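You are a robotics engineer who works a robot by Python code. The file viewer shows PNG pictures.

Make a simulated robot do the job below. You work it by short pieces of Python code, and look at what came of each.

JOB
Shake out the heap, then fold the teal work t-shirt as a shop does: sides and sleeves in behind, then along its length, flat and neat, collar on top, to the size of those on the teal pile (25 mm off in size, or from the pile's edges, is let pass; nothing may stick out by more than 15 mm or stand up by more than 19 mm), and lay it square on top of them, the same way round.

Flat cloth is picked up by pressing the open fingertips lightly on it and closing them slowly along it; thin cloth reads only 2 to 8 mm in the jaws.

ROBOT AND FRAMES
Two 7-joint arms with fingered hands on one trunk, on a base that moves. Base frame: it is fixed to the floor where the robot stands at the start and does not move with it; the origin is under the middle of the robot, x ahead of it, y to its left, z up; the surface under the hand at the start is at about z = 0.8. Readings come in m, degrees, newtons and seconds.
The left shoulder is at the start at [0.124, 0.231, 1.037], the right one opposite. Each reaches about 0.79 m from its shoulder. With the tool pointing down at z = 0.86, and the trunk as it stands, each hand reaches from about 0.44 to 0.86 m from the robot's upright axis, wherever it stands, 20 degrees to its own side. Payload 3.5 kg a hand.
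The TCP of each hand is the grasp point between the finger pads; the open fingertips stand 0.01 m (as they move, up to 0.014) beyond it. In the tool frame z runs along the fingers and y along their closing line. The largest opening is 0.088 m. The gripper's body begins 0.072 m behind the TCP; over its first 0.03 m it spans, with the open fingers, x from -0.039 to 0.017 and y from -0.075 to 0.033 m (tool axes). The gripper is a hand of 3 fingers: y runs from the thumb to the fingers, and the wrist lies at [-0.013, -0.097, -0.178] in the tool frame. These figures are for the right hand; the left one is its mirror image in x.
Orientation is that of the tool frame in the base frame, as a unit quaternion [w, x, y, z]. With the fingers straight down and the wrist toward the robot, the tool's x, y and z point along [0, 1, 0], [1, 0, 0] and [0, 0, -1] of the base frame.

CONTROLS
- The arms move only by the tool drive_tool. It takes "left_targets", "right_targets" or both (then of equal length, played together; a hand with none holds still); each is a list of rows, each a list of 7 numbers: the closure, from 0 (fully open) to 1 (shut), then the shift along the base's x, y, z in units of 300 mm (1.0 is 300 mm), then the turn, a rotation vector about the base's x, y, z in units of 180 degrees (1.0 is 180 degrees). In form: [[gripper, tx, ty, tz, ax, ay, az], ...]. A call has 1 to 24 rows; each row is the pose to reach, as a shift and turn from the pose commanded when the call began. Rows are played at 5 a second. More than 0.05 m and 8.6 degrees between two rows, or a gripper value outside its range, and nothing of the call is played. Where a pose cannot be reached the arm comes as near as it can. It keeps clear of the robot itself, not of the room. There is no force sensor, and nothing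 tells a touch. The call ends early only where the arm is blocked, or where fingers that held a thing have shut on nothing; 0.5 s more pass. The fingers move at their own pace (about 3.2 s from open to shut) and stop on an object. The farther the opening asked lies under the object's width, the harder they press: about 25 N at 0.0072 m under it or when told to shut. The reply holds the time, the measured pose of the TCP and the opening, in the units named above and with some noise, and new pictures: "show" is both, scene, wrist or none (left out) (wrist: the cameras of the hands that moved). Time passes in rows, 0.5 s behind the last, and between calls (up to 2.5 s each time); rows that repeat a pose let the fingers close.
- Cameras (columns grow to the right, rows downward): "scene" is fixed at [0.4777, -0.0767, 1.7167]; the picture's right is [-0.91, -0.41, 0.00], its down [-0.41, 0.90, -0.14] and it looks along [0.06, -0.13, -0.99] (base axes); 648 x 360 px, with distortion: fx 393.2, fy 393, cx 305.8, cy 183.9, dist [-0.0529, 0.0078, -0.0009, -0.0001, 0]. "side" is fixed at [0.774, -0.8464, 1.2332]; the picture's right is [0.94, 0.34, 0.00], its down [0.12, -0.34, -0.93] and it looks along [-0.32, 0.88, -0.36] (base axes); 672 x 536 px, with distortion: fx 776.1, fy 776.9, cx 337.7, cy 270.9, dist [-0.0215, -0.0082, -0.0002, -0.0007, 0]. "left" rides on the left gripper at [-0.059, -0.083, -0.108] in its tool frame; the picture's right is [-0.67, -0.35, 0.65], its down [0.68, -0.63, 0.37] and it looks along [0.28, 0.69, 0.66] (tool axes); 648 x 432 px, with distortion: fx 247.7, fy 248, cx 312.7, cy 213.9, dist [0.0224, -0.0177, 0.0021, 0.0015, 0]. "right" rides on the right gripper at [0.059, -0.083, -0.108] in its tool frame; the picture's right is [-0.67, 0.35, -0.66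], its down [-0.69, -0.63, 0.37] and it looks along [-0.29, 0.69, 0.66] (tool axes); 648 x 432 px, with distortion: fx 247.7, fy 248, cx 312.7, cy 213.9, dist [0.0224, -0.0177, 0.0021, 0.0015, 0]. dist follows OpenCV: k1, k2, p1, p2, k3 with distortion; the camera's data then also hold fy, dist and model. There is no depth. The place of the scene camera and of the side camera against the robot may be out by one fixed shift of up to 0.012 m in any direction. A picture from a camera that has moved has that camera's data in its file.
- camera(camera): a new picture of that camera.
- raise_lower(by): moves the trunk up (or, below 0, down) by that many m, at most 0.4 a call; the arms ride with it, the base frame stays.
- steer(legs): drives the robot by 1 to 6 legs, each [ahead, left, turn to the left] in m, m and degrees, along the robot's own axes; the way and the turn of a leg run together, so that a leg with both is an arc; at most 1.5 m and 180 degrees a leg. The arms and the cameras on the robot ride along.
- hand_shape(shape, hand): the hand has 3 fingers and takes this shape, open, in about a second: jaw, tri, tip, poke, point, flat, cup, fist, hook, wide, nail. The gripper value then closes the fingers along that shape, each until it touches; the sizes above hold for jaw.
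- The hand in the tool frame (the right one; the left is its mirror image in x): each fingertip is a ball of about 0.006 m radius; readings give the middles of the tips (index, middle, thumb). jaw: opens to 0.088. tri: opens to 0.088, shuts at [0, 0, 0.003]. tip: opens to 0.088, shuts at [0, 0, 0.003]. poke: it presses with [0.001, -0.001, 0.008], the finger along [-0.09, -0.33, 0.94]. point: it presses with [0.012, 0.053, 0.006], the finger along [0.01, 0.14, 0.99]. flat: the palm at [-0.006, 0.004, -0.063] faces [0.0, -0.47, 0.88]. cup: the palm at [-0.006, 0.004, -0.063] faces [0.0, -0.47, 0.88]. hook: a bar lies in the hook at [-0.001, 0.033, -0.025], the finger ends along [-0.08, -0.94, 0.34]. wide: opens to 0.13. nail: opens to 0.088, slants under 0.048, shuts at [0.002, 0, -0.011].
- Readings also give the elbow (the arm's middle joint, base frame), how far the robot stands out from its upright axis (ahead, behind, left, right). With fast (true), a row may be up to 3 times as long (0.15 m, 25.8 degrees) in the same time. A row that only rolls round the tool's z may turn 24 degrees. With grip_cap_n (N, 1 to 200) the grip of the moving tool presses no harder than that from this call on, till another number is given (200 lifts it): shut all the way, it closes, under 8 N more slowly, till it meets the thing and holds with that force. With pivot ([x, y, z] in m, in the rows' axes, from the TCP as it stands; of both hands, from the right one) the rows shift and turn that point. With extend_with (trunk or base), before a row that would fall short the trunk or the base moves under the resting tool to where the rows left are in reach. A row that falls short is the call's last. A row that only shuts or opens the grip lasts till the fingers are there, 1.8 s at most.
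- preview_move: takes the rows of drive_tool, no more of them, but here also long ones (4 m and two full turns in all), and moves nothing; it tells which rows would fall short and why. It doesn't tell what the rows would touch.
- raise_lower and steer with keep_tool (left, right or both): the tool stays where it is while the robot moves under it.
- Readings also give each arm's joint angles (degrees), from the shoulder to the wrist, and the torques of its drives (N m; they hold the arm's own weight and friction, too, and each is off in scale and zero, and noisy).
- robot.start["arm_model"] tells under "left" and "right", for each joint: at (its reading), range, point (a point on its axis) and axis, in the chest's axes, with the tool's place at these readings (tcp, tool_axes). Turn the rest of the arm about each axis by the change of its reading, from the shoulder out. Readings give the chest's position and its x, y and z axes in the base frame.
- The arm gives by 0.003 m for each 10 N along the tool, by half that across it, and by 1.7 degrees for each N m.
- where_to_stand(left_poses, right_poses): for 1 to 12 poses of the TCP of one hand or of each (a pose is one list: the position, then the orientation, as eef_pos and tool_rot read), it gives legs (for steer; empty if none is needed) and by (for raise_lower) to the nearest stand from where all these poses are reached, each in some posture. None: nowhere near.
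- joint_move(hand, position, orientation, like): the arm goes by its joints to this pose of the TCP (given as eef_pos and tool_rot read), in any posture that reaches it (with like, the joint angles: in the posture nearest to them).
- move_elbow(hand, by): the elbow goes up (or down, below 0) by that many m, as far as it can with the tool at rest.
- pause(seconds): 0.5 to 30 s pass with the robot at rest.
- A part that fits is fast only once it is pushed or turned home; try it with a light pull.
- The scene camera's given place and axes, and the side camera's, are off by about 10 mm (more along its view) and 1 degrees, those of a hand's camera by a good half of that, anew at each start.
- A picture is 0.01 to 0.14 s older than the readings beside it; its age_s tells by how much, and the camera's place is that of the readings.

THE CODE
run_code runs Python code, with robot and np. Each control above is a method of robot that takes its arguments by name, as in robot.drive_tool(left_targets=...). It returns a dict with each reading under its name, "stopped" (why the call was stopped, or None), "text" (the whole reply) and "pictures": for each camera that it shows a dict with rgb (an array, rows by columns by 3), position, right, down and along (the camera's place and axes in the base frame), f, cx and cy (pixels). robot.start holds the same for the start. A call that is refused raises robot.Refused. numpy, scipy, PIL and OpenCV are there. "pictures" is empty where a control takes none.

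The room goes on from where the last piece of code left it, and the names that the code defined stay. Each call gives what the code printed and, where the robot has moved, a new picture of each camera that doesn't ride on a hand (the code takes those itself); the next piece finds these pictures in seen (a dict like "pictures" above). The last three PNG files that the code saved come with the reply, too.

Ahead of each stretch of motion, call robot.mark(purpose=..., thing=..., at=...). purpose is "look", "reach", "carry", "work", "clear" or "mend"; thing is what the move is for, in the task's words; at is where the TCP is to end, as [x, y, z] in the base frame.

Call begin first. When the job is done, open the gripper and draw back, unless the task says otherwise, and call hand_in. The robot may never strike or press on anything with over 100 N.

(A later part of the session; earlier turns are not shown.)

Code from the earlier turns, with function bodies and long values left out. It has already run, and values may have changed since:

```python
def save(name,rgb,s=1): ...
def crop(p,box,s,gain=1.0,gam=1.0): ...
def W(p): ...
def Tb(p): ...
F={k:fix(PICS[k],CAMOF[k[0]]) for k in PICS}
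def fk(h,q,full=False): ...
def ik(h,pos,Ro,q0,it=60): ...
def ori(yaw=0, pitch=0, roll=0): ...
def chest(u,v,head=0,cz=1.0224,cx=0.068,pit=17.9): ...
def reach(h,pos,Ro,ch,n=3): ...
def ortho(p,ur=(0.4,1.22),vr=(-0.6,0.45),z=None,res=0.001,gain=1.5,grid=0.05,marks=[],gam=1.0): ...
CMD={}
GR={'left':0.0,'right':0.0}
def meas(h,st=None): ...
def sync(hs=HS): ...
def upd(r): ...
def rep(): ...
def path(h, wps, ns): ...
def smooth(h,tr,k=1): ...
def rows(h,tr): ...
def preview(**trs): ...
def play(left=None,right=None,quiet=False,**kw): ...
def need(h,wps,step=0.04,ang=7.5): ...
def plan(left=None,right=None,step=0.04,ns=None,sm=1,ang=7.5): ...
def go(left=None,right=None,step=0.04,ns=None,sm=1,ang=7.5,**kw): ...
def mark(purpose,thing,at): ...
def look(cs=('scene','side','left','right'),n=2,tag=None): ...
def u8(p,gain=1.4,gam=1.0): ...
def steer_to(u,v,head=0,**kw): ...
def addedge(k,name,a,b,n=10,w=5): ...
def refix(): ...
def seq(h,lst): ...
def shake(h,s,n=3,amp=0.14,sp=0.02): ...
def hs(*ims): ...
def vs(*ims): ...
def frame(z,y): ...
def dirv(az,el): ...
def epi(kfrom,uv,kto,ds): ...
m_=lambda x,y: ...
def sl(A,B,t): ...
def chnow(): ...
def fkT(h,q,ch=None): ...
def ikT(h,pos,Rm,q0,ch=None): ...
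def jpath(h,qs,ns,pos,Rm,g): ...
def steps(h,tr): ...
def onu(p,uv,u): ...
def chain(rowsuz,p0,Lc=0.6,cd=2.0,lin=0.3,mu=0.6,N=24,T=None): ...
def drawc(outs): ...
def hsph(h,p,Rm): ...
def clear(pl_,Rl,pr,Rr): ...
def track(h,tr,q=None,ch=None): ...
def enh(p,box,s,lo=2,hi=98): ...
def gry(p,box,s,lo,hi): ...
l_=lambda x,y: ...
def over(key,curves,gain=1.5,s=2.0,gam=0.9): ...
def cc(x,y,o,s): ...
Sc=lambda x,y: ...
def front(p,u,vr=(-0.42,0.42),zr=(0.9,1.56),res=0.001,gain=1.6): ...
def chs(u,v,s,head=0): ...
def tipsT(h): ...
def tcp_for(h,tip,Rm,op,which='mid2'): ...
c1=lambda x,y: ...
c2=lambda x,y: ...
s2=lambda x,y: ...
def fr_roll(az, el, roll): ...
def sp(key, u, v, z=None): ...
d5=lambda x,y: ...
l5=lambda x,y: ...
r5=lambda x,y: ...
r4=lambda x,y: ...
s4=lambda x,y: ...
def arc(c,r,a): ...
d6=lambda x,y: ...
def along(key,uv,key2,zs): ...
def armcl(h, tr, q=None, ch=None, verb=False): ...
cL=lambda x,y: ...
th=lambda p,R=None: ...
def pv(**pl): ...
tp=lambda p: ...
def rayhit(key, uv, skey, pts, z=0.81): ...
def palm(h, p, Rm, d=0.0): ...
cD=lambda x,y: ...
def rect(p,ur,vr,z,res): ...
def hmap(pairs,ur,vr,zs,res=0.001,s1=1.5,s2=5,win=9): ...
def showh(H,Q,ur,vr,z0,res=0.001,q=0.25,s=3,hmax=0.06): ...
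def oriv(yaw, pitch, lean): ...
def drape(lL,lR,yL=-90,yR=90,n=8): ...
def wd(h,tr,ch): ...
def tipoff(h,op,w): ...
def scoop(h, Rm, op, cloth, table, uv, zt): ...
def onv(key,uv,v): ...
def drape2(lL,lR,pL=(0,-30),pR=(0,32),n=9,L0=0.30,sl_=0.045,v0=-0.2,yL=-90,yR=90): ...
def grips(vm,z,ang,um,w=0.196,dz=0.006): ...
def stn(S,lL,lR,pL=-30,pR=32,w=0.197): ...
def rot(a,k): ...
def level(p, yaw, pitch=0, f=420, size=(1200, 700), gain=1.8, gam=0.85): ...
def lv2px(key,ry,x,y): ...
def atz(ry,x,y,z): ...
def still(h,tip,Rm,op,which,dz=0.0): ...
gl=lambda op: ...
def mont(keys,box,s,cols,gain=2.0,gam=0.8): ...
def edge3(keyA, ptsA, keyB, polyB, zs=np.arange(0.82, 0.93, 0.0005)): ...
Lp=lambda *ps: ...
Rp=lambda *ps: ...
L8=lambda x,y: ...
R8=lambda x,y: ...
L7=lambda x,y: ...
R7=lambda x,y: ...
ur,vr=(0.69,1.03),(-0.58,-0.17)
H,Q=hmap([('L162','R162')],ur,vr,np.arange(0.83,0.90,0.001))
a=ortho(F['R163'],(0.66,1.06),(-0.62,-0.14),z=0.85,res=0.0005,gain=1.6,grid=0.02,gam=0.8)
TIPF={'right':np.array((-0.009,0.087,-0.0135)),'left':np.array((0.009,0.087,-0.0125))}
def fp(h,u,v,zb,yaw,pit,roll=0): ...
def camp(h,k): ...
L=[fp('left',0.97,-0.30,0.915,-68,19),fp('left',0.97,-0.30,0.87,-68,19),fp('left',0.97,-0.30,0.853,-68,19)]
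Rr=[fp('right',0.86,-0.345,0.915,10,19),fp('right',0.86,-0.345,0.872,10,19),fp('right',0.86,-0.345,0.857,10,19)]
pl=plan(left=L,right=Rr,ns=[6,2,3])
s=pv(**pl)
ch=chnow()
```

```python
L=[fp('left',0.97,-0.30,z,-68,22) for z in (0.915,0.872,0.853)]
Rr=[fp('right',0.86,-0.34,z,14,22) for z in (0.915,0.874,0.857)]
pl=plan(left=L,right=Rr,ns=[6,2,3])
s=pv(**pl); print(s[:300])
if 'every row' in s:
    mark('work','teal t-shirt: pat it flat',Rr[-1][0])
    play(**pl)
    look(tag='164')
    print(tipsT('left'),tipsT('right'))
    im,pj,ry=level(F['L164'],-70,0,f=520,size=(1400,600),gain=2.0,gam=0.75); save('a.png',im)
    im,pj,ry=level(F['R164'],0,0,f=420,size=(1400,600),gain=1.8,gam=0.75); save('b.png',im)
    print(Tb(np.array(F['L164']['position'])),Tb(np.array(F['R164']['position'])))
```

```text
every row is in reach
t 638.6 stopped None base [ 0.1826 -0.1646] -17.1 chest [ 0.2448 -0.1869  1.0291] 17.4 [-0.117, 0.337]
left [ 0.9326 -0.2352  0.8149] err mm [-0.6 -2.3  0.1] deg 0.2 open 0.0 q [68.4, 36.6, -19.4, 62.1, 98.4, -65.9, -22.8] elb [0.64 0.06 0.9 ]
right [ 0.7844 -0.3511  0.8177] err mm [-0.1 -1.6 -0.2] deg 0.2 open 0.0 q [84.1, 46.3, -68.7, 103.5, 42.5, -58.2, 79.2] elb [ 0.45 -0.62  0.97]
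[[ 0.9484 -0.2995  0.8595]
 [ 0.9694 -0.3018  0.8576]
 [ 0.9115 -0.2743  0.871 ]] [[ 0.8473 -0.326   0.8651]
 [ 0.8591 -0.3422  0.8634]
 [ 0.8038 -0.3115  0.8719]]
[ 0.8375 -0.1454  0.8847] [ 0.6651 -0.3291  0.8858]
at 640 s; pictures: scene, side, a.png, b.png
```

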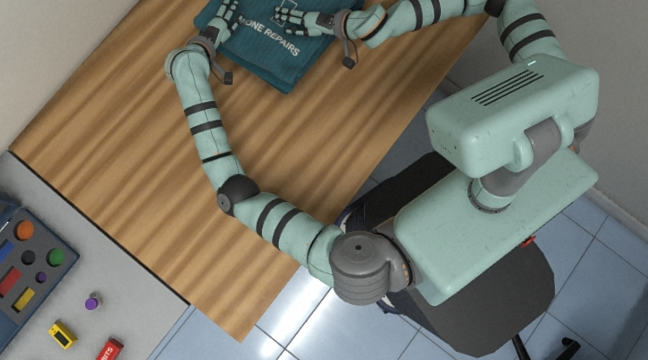

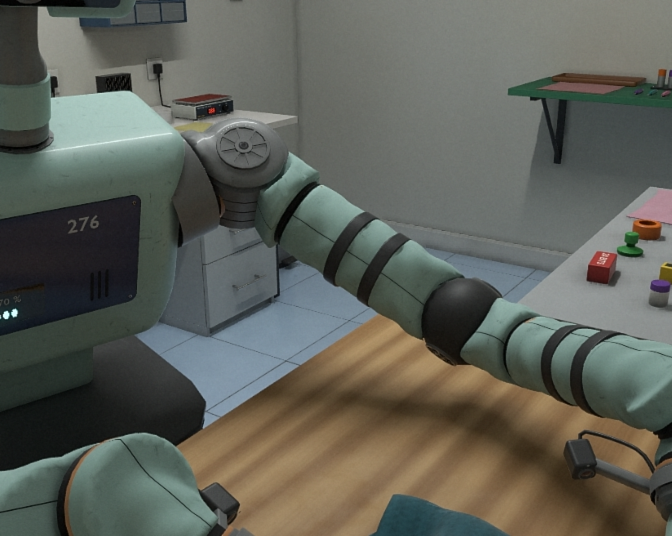

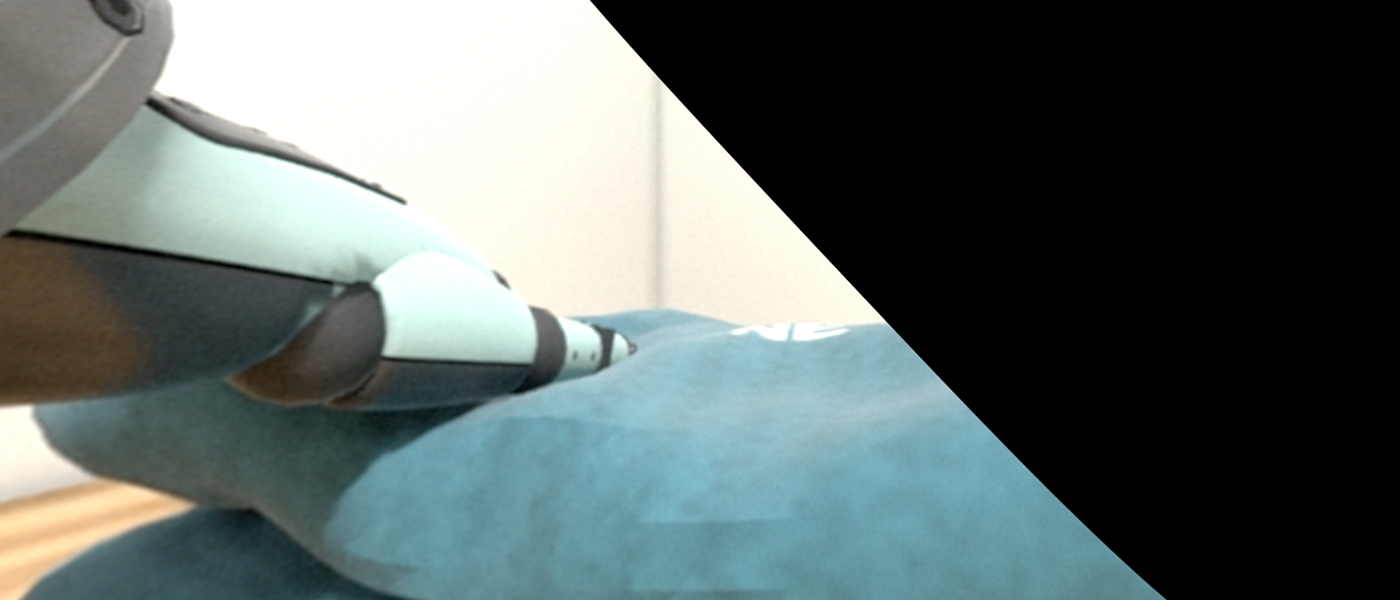

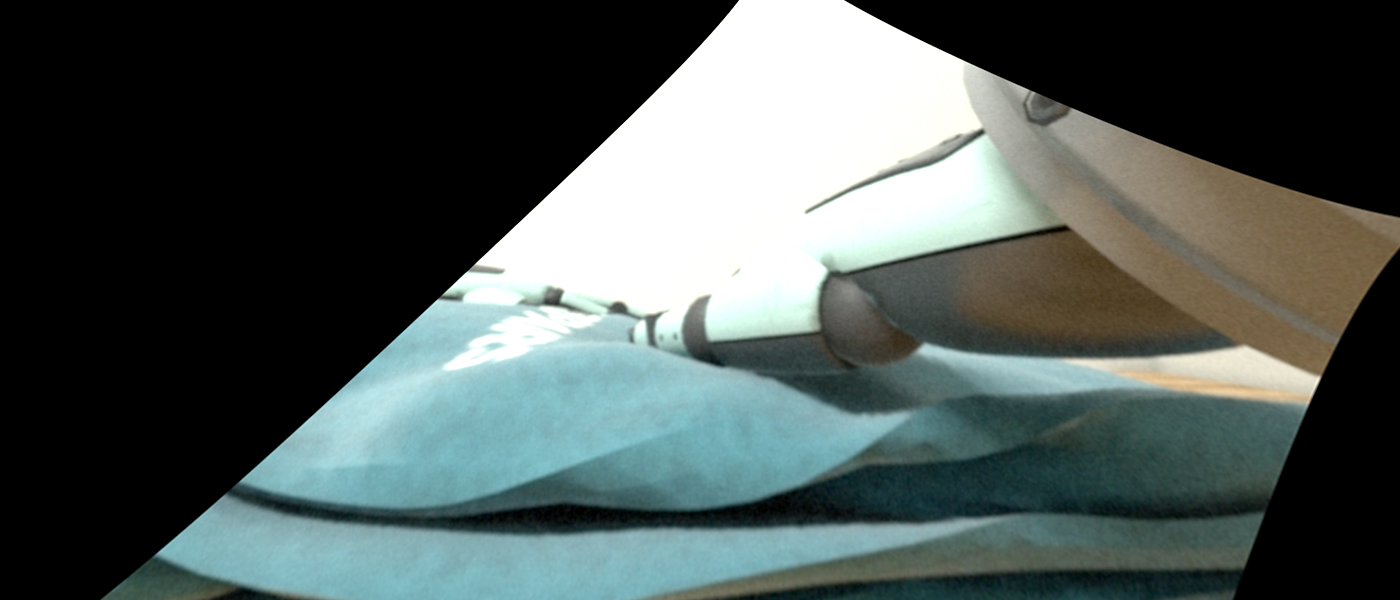

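```python
def tq(): 
    return {h:np.round(np.array(LAST[h+'_torques'] if (h+'_torques') in LAST else 0),1) for h in ('left','right')}
L=[fp('left',0.97,-0.30,0.847,-68,23)]
Rr=[fp('right',0.86,-0.34,0.850,14,23)]
r=play(**plan(left=L,right=Rr,ns=[2]))
print(tipsT('left'),tipsT('right'))
print([k for k in r.keys()] if isinstance(r,dict) else type(r))
```

```text
t 641.0 stopped None base [ 0.1826 -0.1646] -17.1 chest [ 0.2443 -0.1868  1.0291] 17.4 [-0.117, 0.337]
left [ 0.9333 -0.2359  0.8081] err mm [-0.2 -2.2  0.6] deg 0.4 open 0.0 q [67.3, 35.9, -18.5, 61.6, 98.5, -64.4, -25.5] elb [0.63 0.06 0.89]
right [ 0.7849 -0.3509  0.81  ] err mm [-0.4 -1.5  0.4] deg 0.2 open 0.0 q [82.4, 45.8, -68.4, 103.2, 39.5, -57.2, 79.6] elb [ 0.45 -0.62  0.96]
[[ 0.9484 -0.3007  0.8558]
 [ 0.9694 -0.3039  0.8589]
 [ 0.9113 -0.2738  0.8647]] [[ 0.8474 -0.3255  0.8618]
 [ 0.8588 -0.3422  0.857 ]
 [ 0.8033 -0.3115  0.8647]]
<class 'bool'>
at 641 s; pictures: scene, side
```

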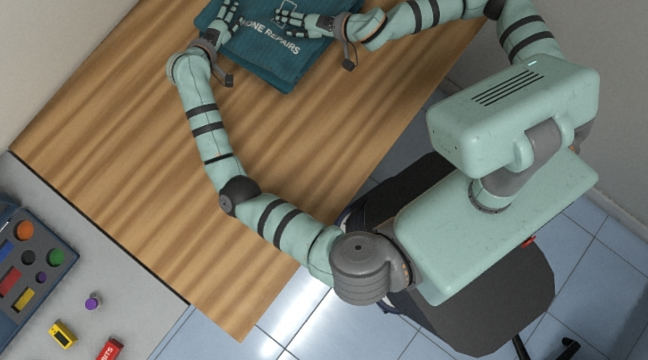

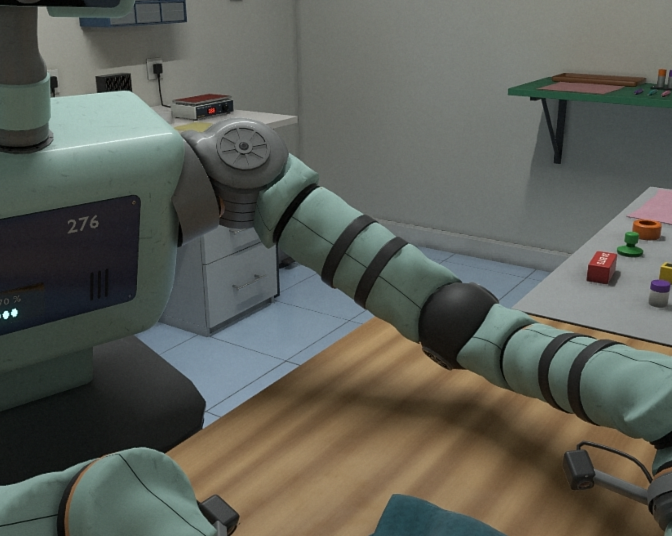

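```python
L=[fp('left',0.97,-0.30,0.895,-68,22),fp('left',0.93,-0.26,0.91,-68,20)]
Rr=[fp('right',0.86,-0.34,0.895,14,22),fp('right',0.81,-0.40,0.91,18,20)]
play(**plan(left=L,right=Rr,ns=[3,2]))
look(tag='165')
im,pj,ry=level(F['L165'],-65,10,f=520,size=(1400,600),gain=2.0,gam=0.75); save('a.png',im)
im,pj,ry=level(F['R165'],15,10,f=420,size=(1400,600),gain=1.8,gam=0.75); save('b.png',im)
print(Tb(np.array(F['L165']['position'])),Tb(np.array(F['R165']['position'])))
save('c.png',hs(ortho(F['S163'],(0.66,1.06),(-0.52,-0.14),z=0.862,res=0.0006,gain=1.6,grid=0.02,gam=0.8),ortho(F['S165'],(0.66,1.06),(-0.52,-0.14),z=0.862,res=0.0006,gain=1.6,grid=0.02,gam=0.8)))
```

```text
t 644.1 stopped None base [ 0.1826 -0.1646] -17.1 chest [ 0.2448 -0.187   1.0289] 17.4 [-0.117, 0.337]
left [ 0.8926 -0.1937  0.8748] err mm [-0.1 -2.1  0.3] deg 0.3 open 0.0 q [64.6, 48.1, -18.7, 81.4, 101.6, -72.8, -6.0] elb [0.63 0.12 0.91]
right [ 0.7338 -0.4172  0.8734] err mm [-0.1 -1.9 -0.2] deg 0.1 open 0.0 q [87.5, 65.6, -67.3, 115.9, 58.2, -51.3, 67.8] elb [ 0.39 -0.68  1.02]
[ 0.798  -0.1064  0.9488] [ 0.6156 -0.4031  0.9452]
at 644 s; pictures: scene, side, a.png, b.png, c.png
```

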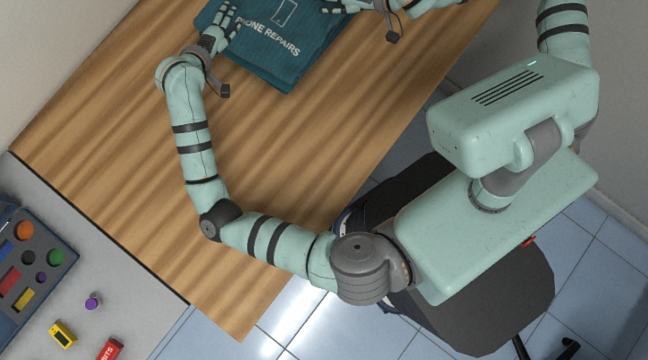

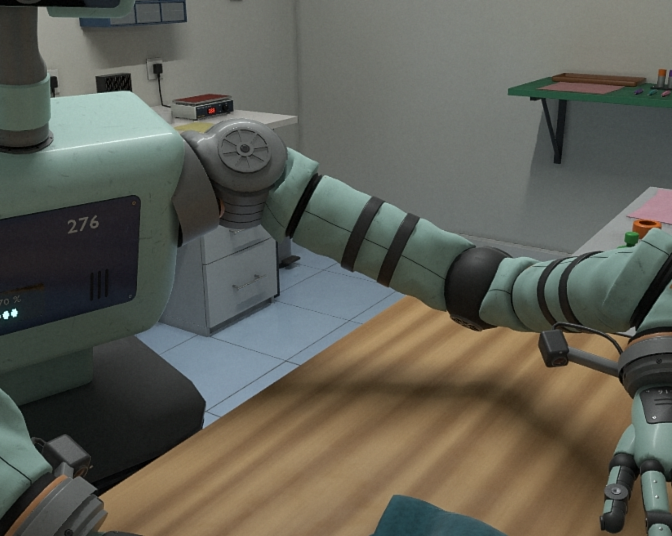

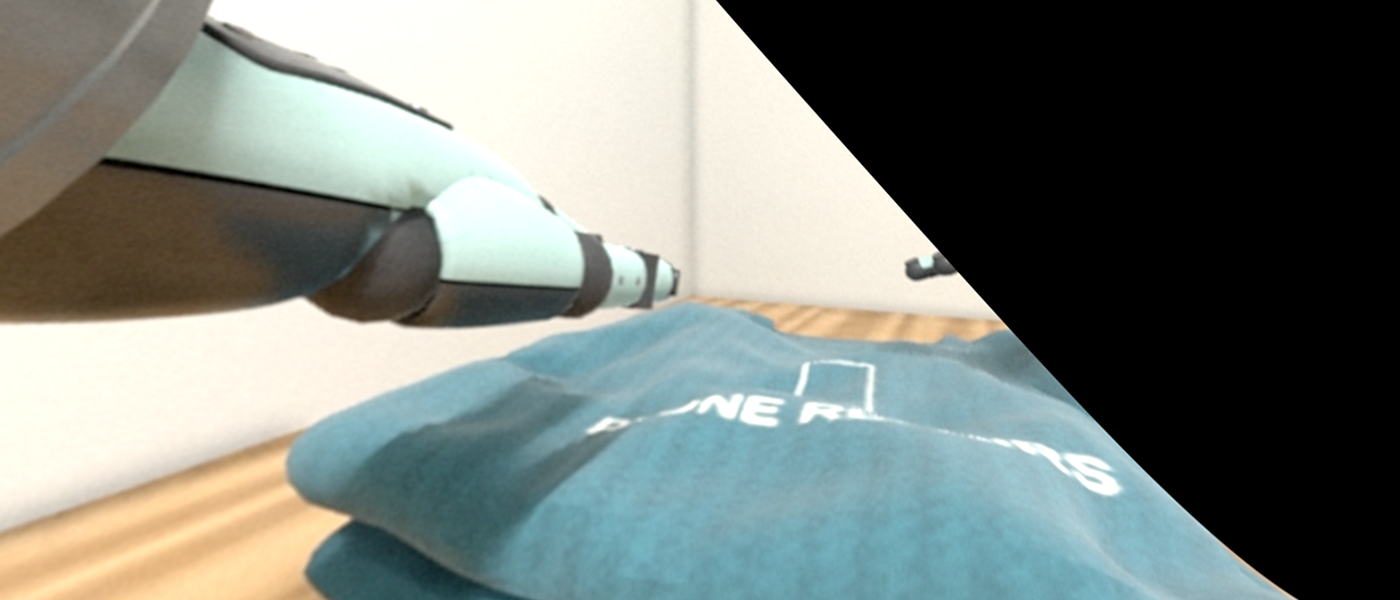

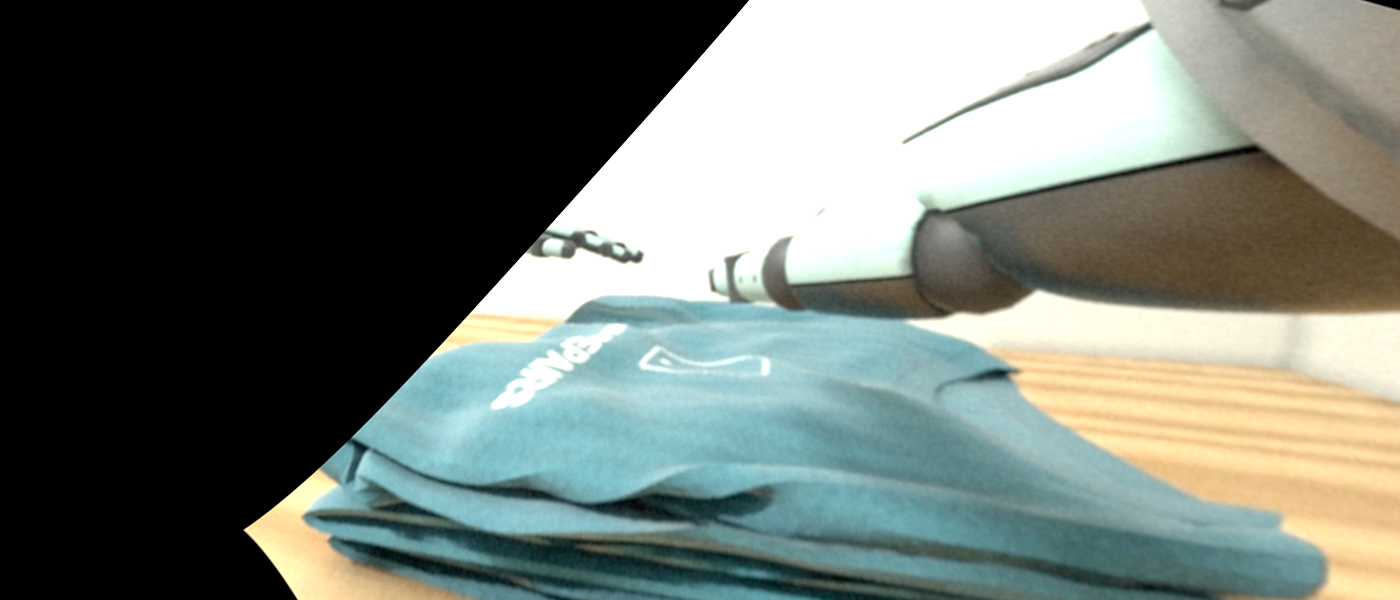

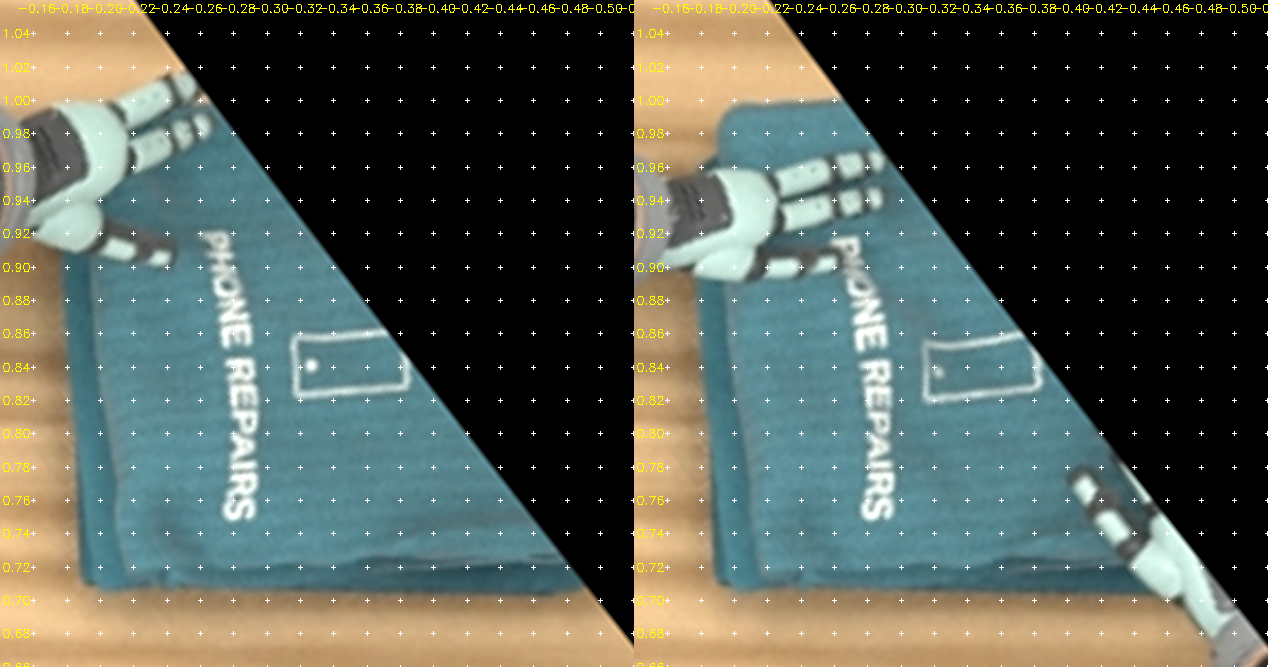

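```python
def patrows(h,seq,ztop=0.897):
    K=[];ns=[]
    for (u,v,zb,yaw,pit) in seq:
        K+=[fp(h,u,v,ztop,yaw,pit),fp(h,u,v,zb,yaw,pit),fp(h,u,v,zb,yaw,pit),fp(h,u,v,0.885,yaw,pit)]
        ns+=[2,3,1,2]
    return K,ns
def dopats(Ls,Rs,run=True):
    kw={}
    if Ls: kw['left'],ns=patrows('left',Ls)
    if Rs: kw['right'],ns=patrows('right',Rs)
    pl=plan(ns=ns,sm=0,**kw)
    s=pv(**pl); ch=chnow()
    print(len(list(pl.values())[0]),s[:200],{h:armcl(h,pl[h],ch=ch) for h in pl},{h:np.round(min(camp(h,k)[2] for k in pl[h]),3) for h in pl})
    if Ls and Rs: print('clear',min(clear(a[0],a[1],b[0],b[1]) for a,b in zip(pl['left'],pl['right'])))
    if run and 'every row' in s: play(**pl)
    return pl
pl=dopats([(0.975,-0.25,0.845,-68,23),(0.92,-0.255,0.844,-68,23),(0.92,-0.325,0.848,-68,22)],
          [(0.80,-0.41,0.847,20,23),(0.795,-0.475,0.845,22,23),(0.875,-0.41,0.848,18,22)])
look(tag='166')
im,pj,ry=level(F['L166'],-65,10,f=520,size=(1400,600),gain=2.0,gam=0.75); save('a.png',im)
im,pj,ry=level(F['R166'],15,10,f=420,size=(1400,600),gain=1.8,gam=0.75); save('b.png',im)
```

```text
24 every row is in reach {'left': np.float64(0.066), 'right': np.float64(0.133)} {'left': np.float64(0.871), 'right': np.float64(0.872)}
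clear 0.1339447059093623
Traceback (most recent call last):
  File "code297", line 18, in <module>
    pl=dopats([(0.975,-0.25,0.845,-68,23),(0.92,-0.255,0.844,-68,23),(0.92,-0.325,0.848,-68,22)],
  File "code297", line 16, in dopats
    if run and 'every row' in s: play(**pl)
                                 ~~~~^^^^^^
  File "code10", line 41, in play
    r=robot.drive_tool(**{h+'_targets':rows(h,t[i:i+sz]) for h,t in trs.items()},**kw);upd(r)
Refused: row 17 steps farther than a row can; nothing moved
at 644 s; pictures: scene, side
```

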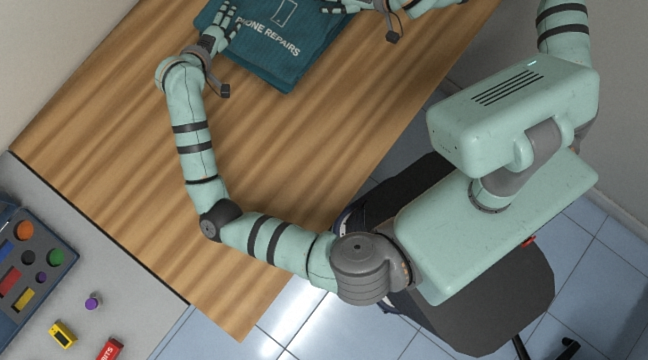

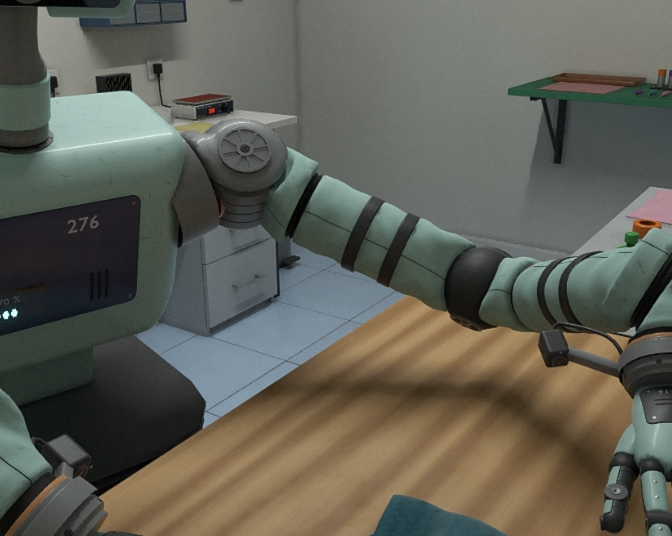

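```python
ch=chnow()
for yaw,pit in ((-68,23),(-68,18),(-50,22),(-40,22),(-85,22),(-30,20)):
    K=[]
    for u,v in ((0.975,-0.25),(0.92,-0.255),(0.865,-0.26),(0.81,-0.26),(0.755,-0.26)):
        K.append(fp('left',u,v,0.845,yaw,pit))
    print(yaw,pit,[armcl('left',[k],ch=ch) for k in K],np.round(camp('left',K[1]),3))
```

```text
-68 23 [np.float64(0.089), np.float64(0.066), np.float64(0.055), np.float64(0.048), np.float64(0.043)] [ 0.784 -0.101  0.872]
-68 18 [np.float64(0.104), np.float64(0.082), np.float64(0.072), np.float64(0.067), np.float64(0.063)] [ 0.785 -0.103  0.889]
-50 22 [np.float64(0.071), np.float64(0.058), np.float64(0.047), np.float64(0.036), np.float64(0.024)] [ 0.744 -0.151  0.876]
-40 22 [np.float64(0.062), np.float64(0.046), np.float64(0.032), np.float64(0.019), np.float64(0.005)] [ 0.728 -0.183  0.876]
-85 22 [np.float64(0.142), np.float64(0.101), np.float64(0.074), np.float64(0.059), np.float64(0.051)] [ 0.835 -0.068  0.876]
-30 20 [np.float64(0.059), np.float64(0.042), np.float64(0.027), np.float64(0.012), np.float64(0.0)] [ 0.719 -0.218  0.883]
at 644 s; pictures: none, as the robot has not moved
```

```python
r=robot.move_elbow(hand='left',by=0.11); upd(r); rep()
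ch=chnow()
for yaw,pit in ((-68,23),(-80,23)):
    K=[fp('left',u,v,0.845,yaw,pit) for u,v in ((0.975,-0.25),(0.92,-0.255),(0.865,-0.26),(0.81,-0.26),(0.755,-0.26))]
    print(yaw,pit); armcl('left',K,ch=ch,verb=True)
print(robot.start['arm_model']['left']['range'])
```

```text
t 645.4 stopped None base [ 0.1826 -0.1646] -17.1 chest [ 0.2438 -0.1867  1.0303] 17.3 [-0.117, 0.337]
left [ 0.8923 -0.1931  0.8758] err mm [-0.3 -1.6  1.3] deg 0.3 open 0.0 q [83.7, 67.1, -61.8, 82.4, 123.5, -41.7, -19.5] elb [0.64 0.16 1.02]
right [ 0.7335 -0.4172  0.8737] err mm [-0.4 -1.9  0.1] deg 0.1 open 0.0 q [87.2, 65.5, -67.4, 115.7, 57.9, -51.2, 67.8] elb [ 0.39 -0.68  1.03]
-68 23
[ 0.938 -0.184  0.806] elb [0.65 0.12 0.96] wr [ 0.89 -0.03  0.93] 0.134 0.0001 [ 75.  55. -54.  61. 133. -45. -42.]
[ 0.883 -0.189  0.806] elb [0.63 0.16 0.97] wr [ 0.84 -0.04  0.93] 0.134 0.0 [ 73.  64. -59.  82. 124. -33. -32.]
[ 0.828 -0.194  0.806] elb [0.62 0.19 1.  ] wr [ 0.78 -0.04  0.93] 0.134 0.0001 [ 76.  72. -69.  98. 110. -21. -18.]
[ 0.773 -0.194  0.806] elb [0.61 0.2  1.03] wr [ 0.73 -0.04  0.93] 0.134 0.0001 [ 80.  78. -77. 112.  75. -14.  17.]
[ 0.718 -0.194  0.806] elb [0.59 0.23 1.  ] wr [ 0.67 -0.04  0.93] 0.134 0.0 [ 66.  79. -64. 124.  54. -23.  39.]
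-80 23
[ 0.953 -0.178  0.806] elb [0.66 0.05 0.96] wr [ 0.94 -0.02  0.93] 0.134 0.0001 [ 82.  44. -48.  33. 148. -73. -57.]
[ 0.898 -0.183  0.806] elb [0.64 0.13 0.95] wr [ 0.88 -0.02  0.93] 0.134 0.0001 [ 73.  56. -51.  65. 142. -56. -49.]
[ 0.843 -0.188  0.806] elb [0.62 0.17 0.96] wr [ 0.83 -0.03  0.93] 0.134 0.0 [ 69.  64. -53.  84. 135. -44. -43.]
[ 0.788 -0.188  0.806] elb [0.61 0.2  0.98] wr [ 0.77 -0.03  0.93] 0.134 0.0002 [ 66.  72. -56. 100. 127. -33. -36.]
[ 0.733 -0.188  0.806] elb [0.59 0.22 1.  ] wr [ 0.72 -0.03  0.93] 0.134 0.0004 [ 67.  78. -63. 114. 114. -23. -26.]
[[-66.0, 170.0], [-23.0, 147.0], [-147.0, 147.0], [2.0, 144.0], [-164.0, 164.0], [-164.0, 164.0], [-172.0, 172.0]]
at 645 s; pictures: scene, side
```

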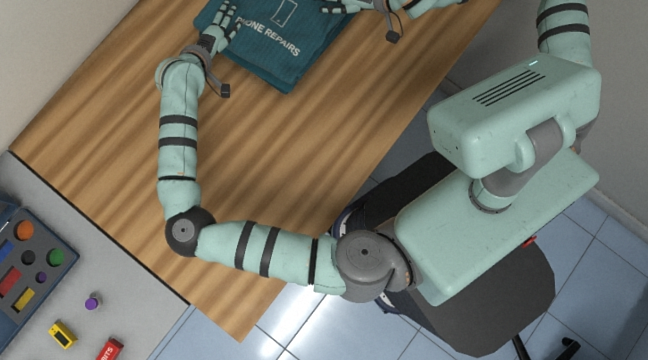

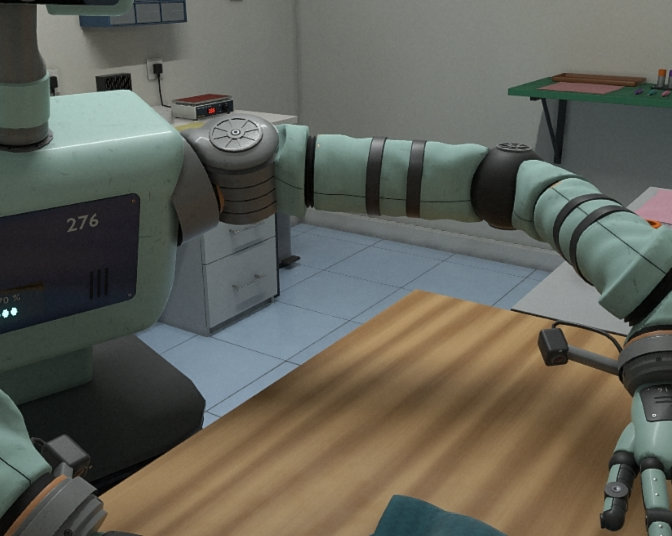

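```python
def dopats(Ls,Rs,run=True):
    kw={};ns=None
    for h,S in (('left',Ls),('right',Rs)):
        if S:
            K,n=patrows(h,S); kw[h]=K
            prev=CMD[h]
            for i in range(0,len(K),4):
                d=np.linalg.norm(K[i][0]-prev[0]); a=np.degrees(np.arccos(np.clip((np.trace(K[i][1].T@prev[1])-1)/2,-1,1)))
                n[i]=max(2,int(np.ceil(d/0.04)),int(np.ceil(a/7))); prev=K[i+3]
            ns=n if ns is None else list(np.maximum(ns,n))
    pl=plan(ns=[int(x) for x in ns],sm=0,**kw)
    N=len(list(pl.values())[0]); ch=chnow()
    s=pv(**{h:pl[h][::2][:24] for h in pl})
    print(N,s[:200],{h:armcl(h,pl[h],ch=ch) for h in pl},{h:np.round(min(camp(h,k)[2] for k in pl[h]),3) for h in pl})
    if Ls and Rs: print('clear',min(clear(a[0],a[1],b[0],b[1]) for a,b in zip(pl['left'],pl['right'])))
    if run and 'every row' in s: play(**pl)
    return pl
pl=dopats([(0.975,-0.25,0.845,-68,23),(0.92,-0.255,0.844,-70,23),(0.92,-0.325,0.848,-72,22)],
          [(0.80,-0.41,0.847,20,23),(0.795,-0.475,0.845,22,23),(0.865,-0.42,0.848,18,22)])
look(tag='166')
im,pj,ry=level(F['L166'],-65,10,f=520,size=(1400,600),gain=2.0,gam=0.75); save('a.png',im)
im,pj,ry=level(F['R166'],15,10,f=420,size=(1400,600),gain=1.8,gam=0.75); save('b.png',im)
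```

```text
25 every row is in reach {'left': np.float64(0.133), 'right': np.float64(0.133)} {'left': np.float64(0.871), 'right': np.float64(0.872)}
clear 0.15131381232235702
t 652.8 stopped None base [ 0.1826 -0.1646] -17.1 chest [ 0.2452 -0.1872  1.0281] 17.5 [-0.117, 0.337]
left [ 0.8876 -0.2578  0.8463] err mm [-0.3 -2.3 -0.5] deg 0.2 open 0.0805 q [84.9, 57.3, -63.9, 76.7, 122.6, -38.0, -24.4] elb [0.66 0.11 1.  ]
right [ 0.7911 -0.4358  0.8457] err mm [ 0.8 -1.  -0.2] deg 0.2 open 0.0 q [87.2, 59.8, -70.3, 101.0, 55.4, -40.3, 58.9] elb [ 0.41 -0.67  1.01]
at 653 s; pictures: scene, side, a.png, b.png
```

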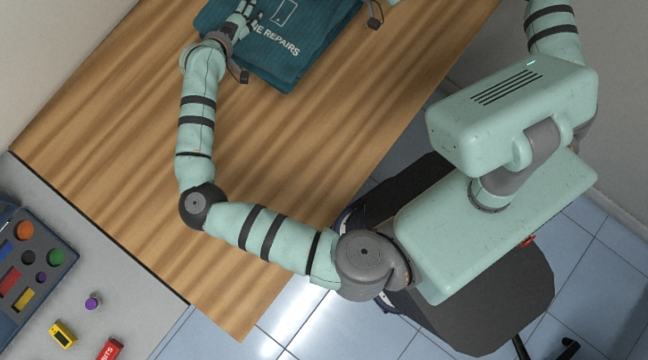

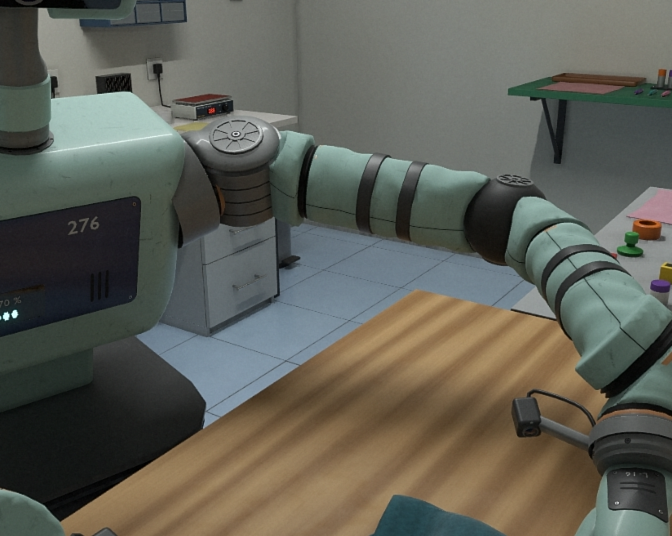

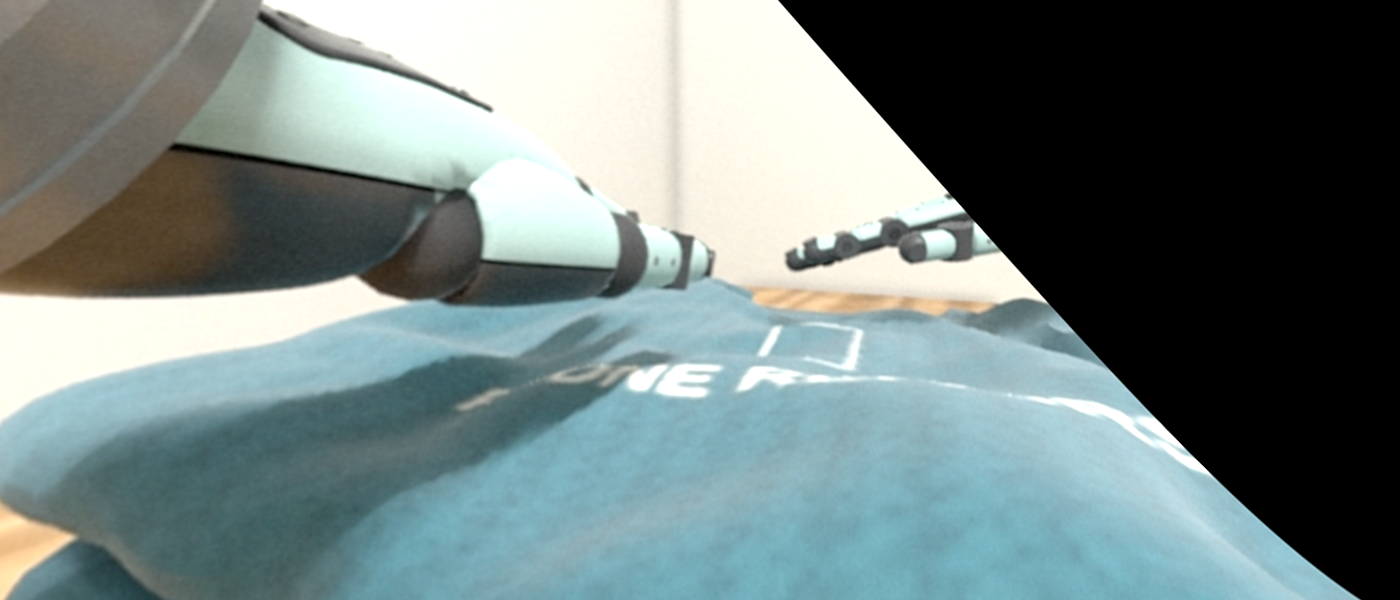

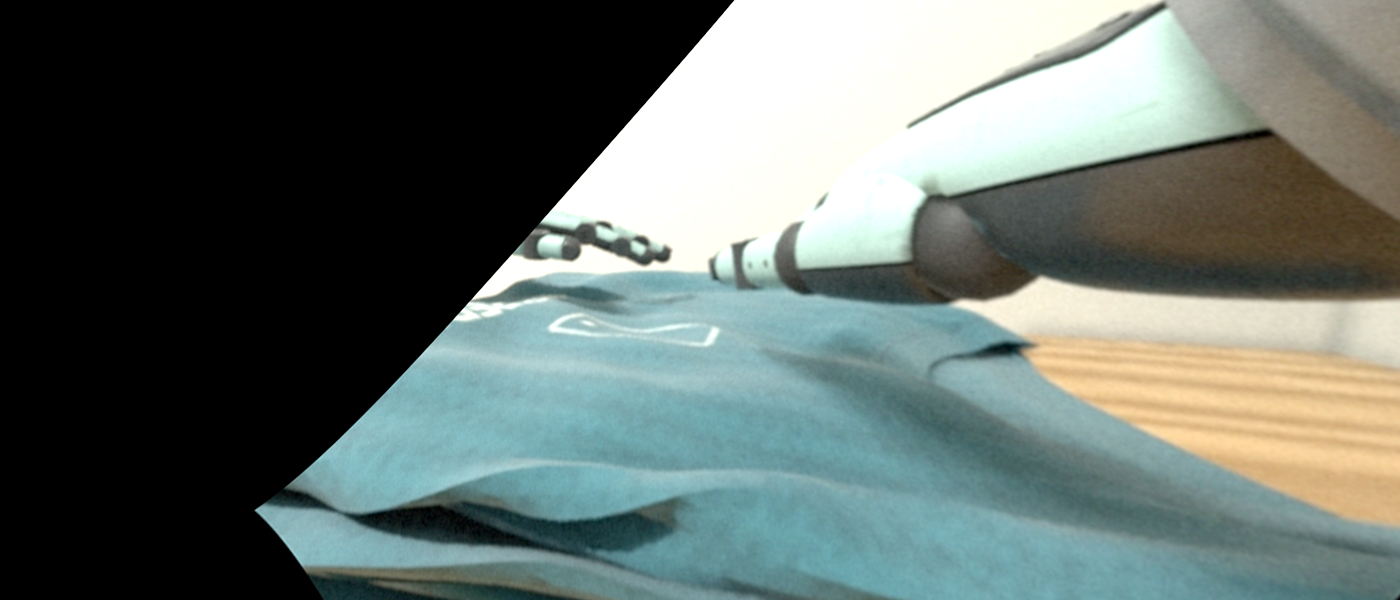

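```python
pl=dopats([(0.865,-0.26,0.842,-76,24),(0.812,-0.262,0.843,-80,24),(0.757,-0.265,0.843,-84,24)],
          [(0.925,-0.44,0.847,16,17),(0.972,-0.455,0.847,14,16),(0.975,-0.385,0.847,14,16)])
look(tag='167')
im,pj,ry=level(F['L167'],-65,10,f=520,size=(1400,600),gain=2.0,gam=0.75); save('a.png',im)
im,pj,ry=level(F['R167'],15,10,f=420,size=(1400,600),gain=1.8,gam=0.75); save('b.png',im)
save('c.png',hs(ortho(F['S165'],(0.66,1.06),(-0.52,-0.14),z=0.862,res=0.0006,gain=1.6,grid=0.02,gam=0.8),ortho(F['S167'],(0.66,1.06),(-0.52,-0.14),z=0.862,res=0.0006,gain=1.6,grid=0.02,gam=0.8)))
```

```text
25 every row is in reach {'left': np.float64(0.127), 'right': np.float64(0.159)} {'left': np.float64(0.866), 'right': np.float64(0.894)}
clear 0.1084897762600652
t 659.6 stopped None base [ 0.1826 -0.1645] -17.1 chest [ 0.2446 -0.1862  1.0289] 17.4 [-0.117, 0.337]
left [ 0.7403 -0.1939  0.8445] err mm [ 0.  -2.   0.3] deg 0.2 open 0.0805 q [68.6, 78.2, -56.2, 112.6, 125.3, -31.6, -30.4] elb [0.6  0.22 1.01]
right [ 0.896  -0.3967  0.8537] err mm [ 0.7 -1.1 -0.3] deg 0.2 open 0.0 q [101.1, 37.7, -78.3, 65.4, 77.1, -40.8, 42.5] elb [ 0.5  -0.57  1.03]
at 660 s; pictures: scene, side, a.png, b.png, c.png
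```

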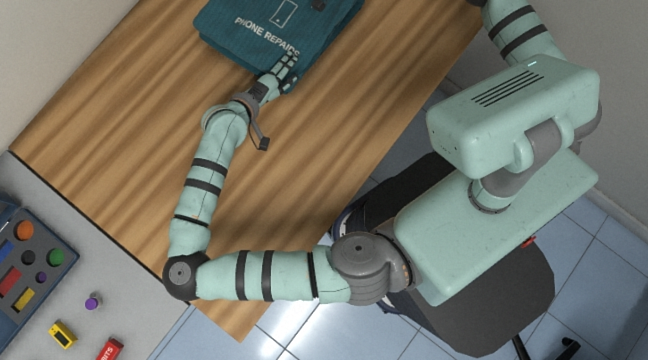

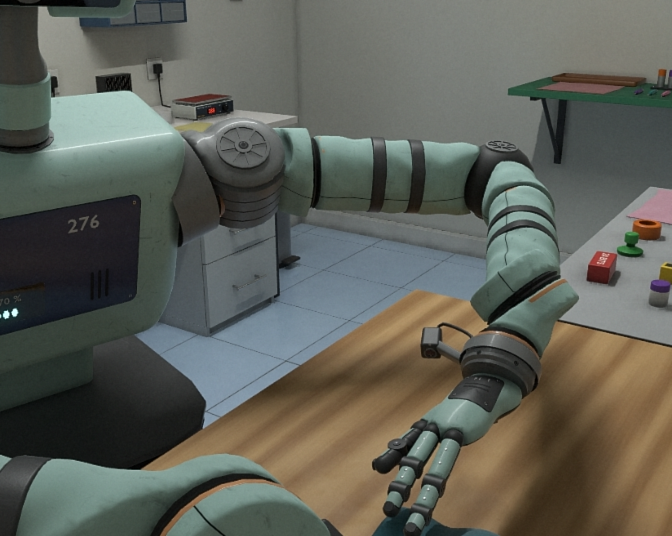

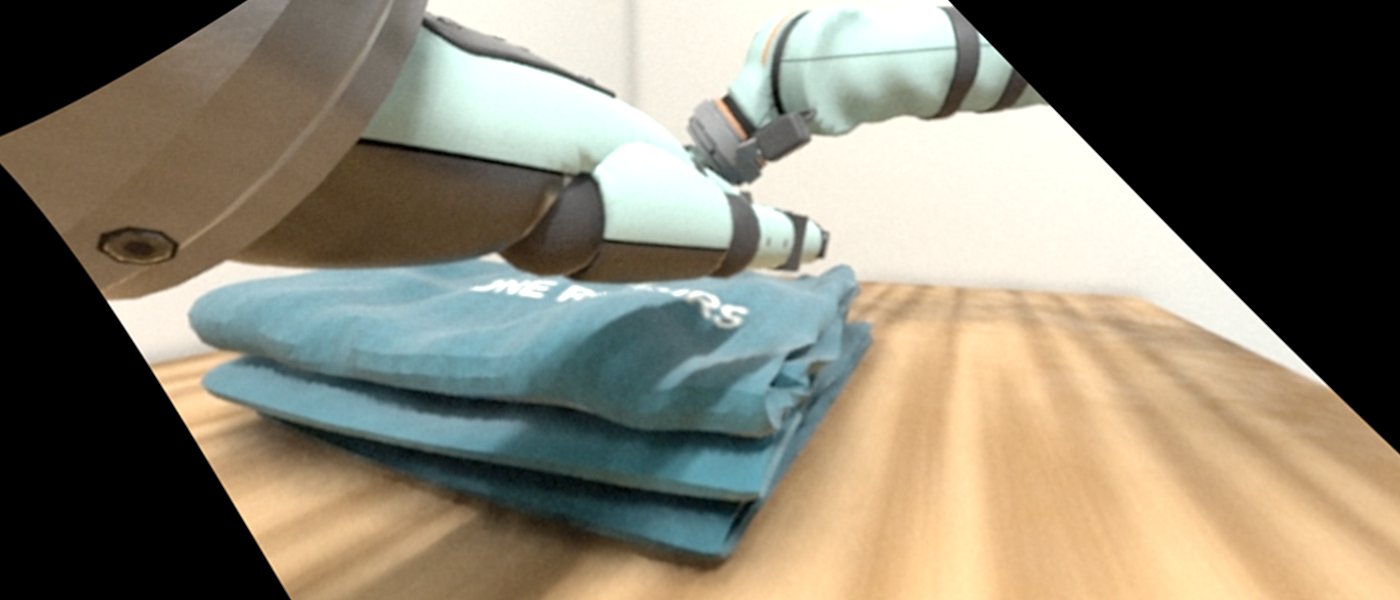

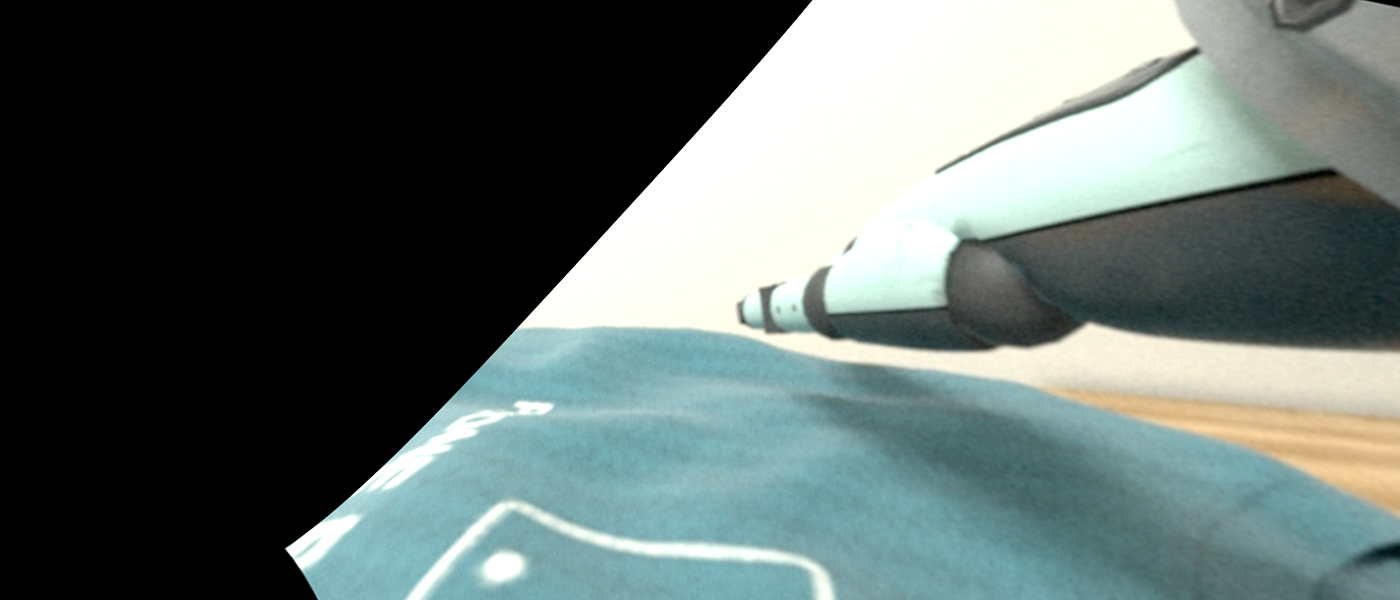

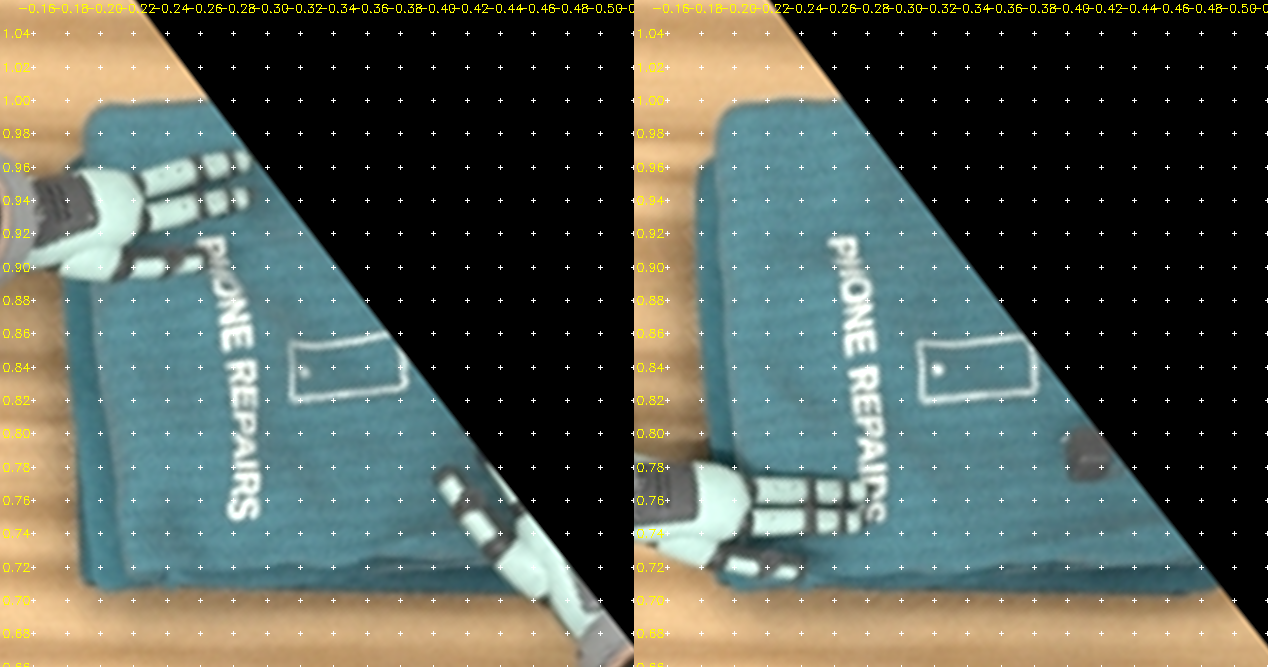

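```python
def silh(key,yaw,xs,u=None,v=None,pitch=10,f=420,size=(1400,600)):
    im,pj,ry=level(F[key],yaw,pitch,f=f,size=size,gain=1.0,gam=1.0)
    A=np.array(im).astype(float); C=Tb(np.array(F[key]['position'])); out=[]
    teal=(A[...,2]>A[...,0]*1.25+4)&(A[...,2]>0.9*A[...,1])
    for x in xs:
        col=teal[:,x-1:x+2].all(1); run=np.convolve(col,np.ones(10),'valid')>=10
        if not run.any(): continue
        y=int(np.argmax(run)); 
        ya,pa=np.radians(yaw),np.radians(pitch)
        fw=np.array((np.cos(ya)*np.cos(pa),np.sin(ya)*np.cos(pa),-np.sin(pa))); rt=np.array((np.sin(ya),-np.cos(ya),0)); dn=np.cross(fw,rt)
        d=fw+rt*(x-size[0]/2)/f+dn*(y-size[1]/2)/f
        t=(u-C[0])/d[0] if u is not None else (v-C[1])/d[1]
        out.append((x,y,np.round(C+t*d,3)))
    return out
print(Tb(np.array(F['R167']['position'])))
for o in silh('R167',15,range(530,1250,50),u=0.985): print(o)
print('before')
for o in silh('R165',15,range(575,1000,40),u=0.985): print(o)
im,pj,ry=level(F['L167'],-45,12,f=1100,size=(1500,600),gain=2.0,gam=0.75); save('a.png',im)
```

```text
[ 0.7843 -0.373   0.9329]
(530, 331, array([ 0.985, -0.218,  0.874]))
(580, 331, array([ 0.985, -0.251,  0.876]))
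(630, 330, array([ 0.985, -0.281,  0.878]))
(680, 330, array([ 0.985, -0.309,  0.88 ]))
(730, 336, array([ 0.985, -0.335,  0.879]))
(780, 351, array([ 0.985, -0.36 ,  0.873]))
(830, 363, array([ 0.985, -0.383,  0.869]))
(880, 371, array([ 0.985, -0.405,  0.867]))
(930, 334, array([ 0.985, -0.425,  0.886]))
(980, 380, array([ 0.985, -0.446,  0.867]))
(1030, 391, array([ 0.985, -0.465,  0.863]))
(1080, 408, array([ 0.985, -0.484,  0.858]))
(1130, 422, array([ 0.985, -0.501,  0.854]))
(1180, 434, array([ 0.985, -0.518,  0.851]))
(1230, 447, array([ 0.985, -0.534,  0.848]))
before
(575, 324, array([ 0.985, -0.172,  0.847]))
(615, 298, array([ 0.985, -0.218,  0.876]))
(655, 298, array([ 0.985, -0.26 ,  0.878]))
(695, 302, array([ 0.985, -0.299,  0.876]))
(735, 304, array([ 0.985, -0.337,  0.876]))
(775, 308, array([ 0.985, -0.373,  0.874]))
(815, 308, array([ 0.985, -0.407,  0.875]))
(855, 314, array([ 0.985, -0.44 ,  0.872]))
(895, 316, array([ 0.985, -0.471,  0.872]))
(935, 335, array([ 0.985, -0.502,  0.858]))
(975, 348, array([ 0.985, -0.531,  0.849]))
at 660 s; pictures: a.png
```

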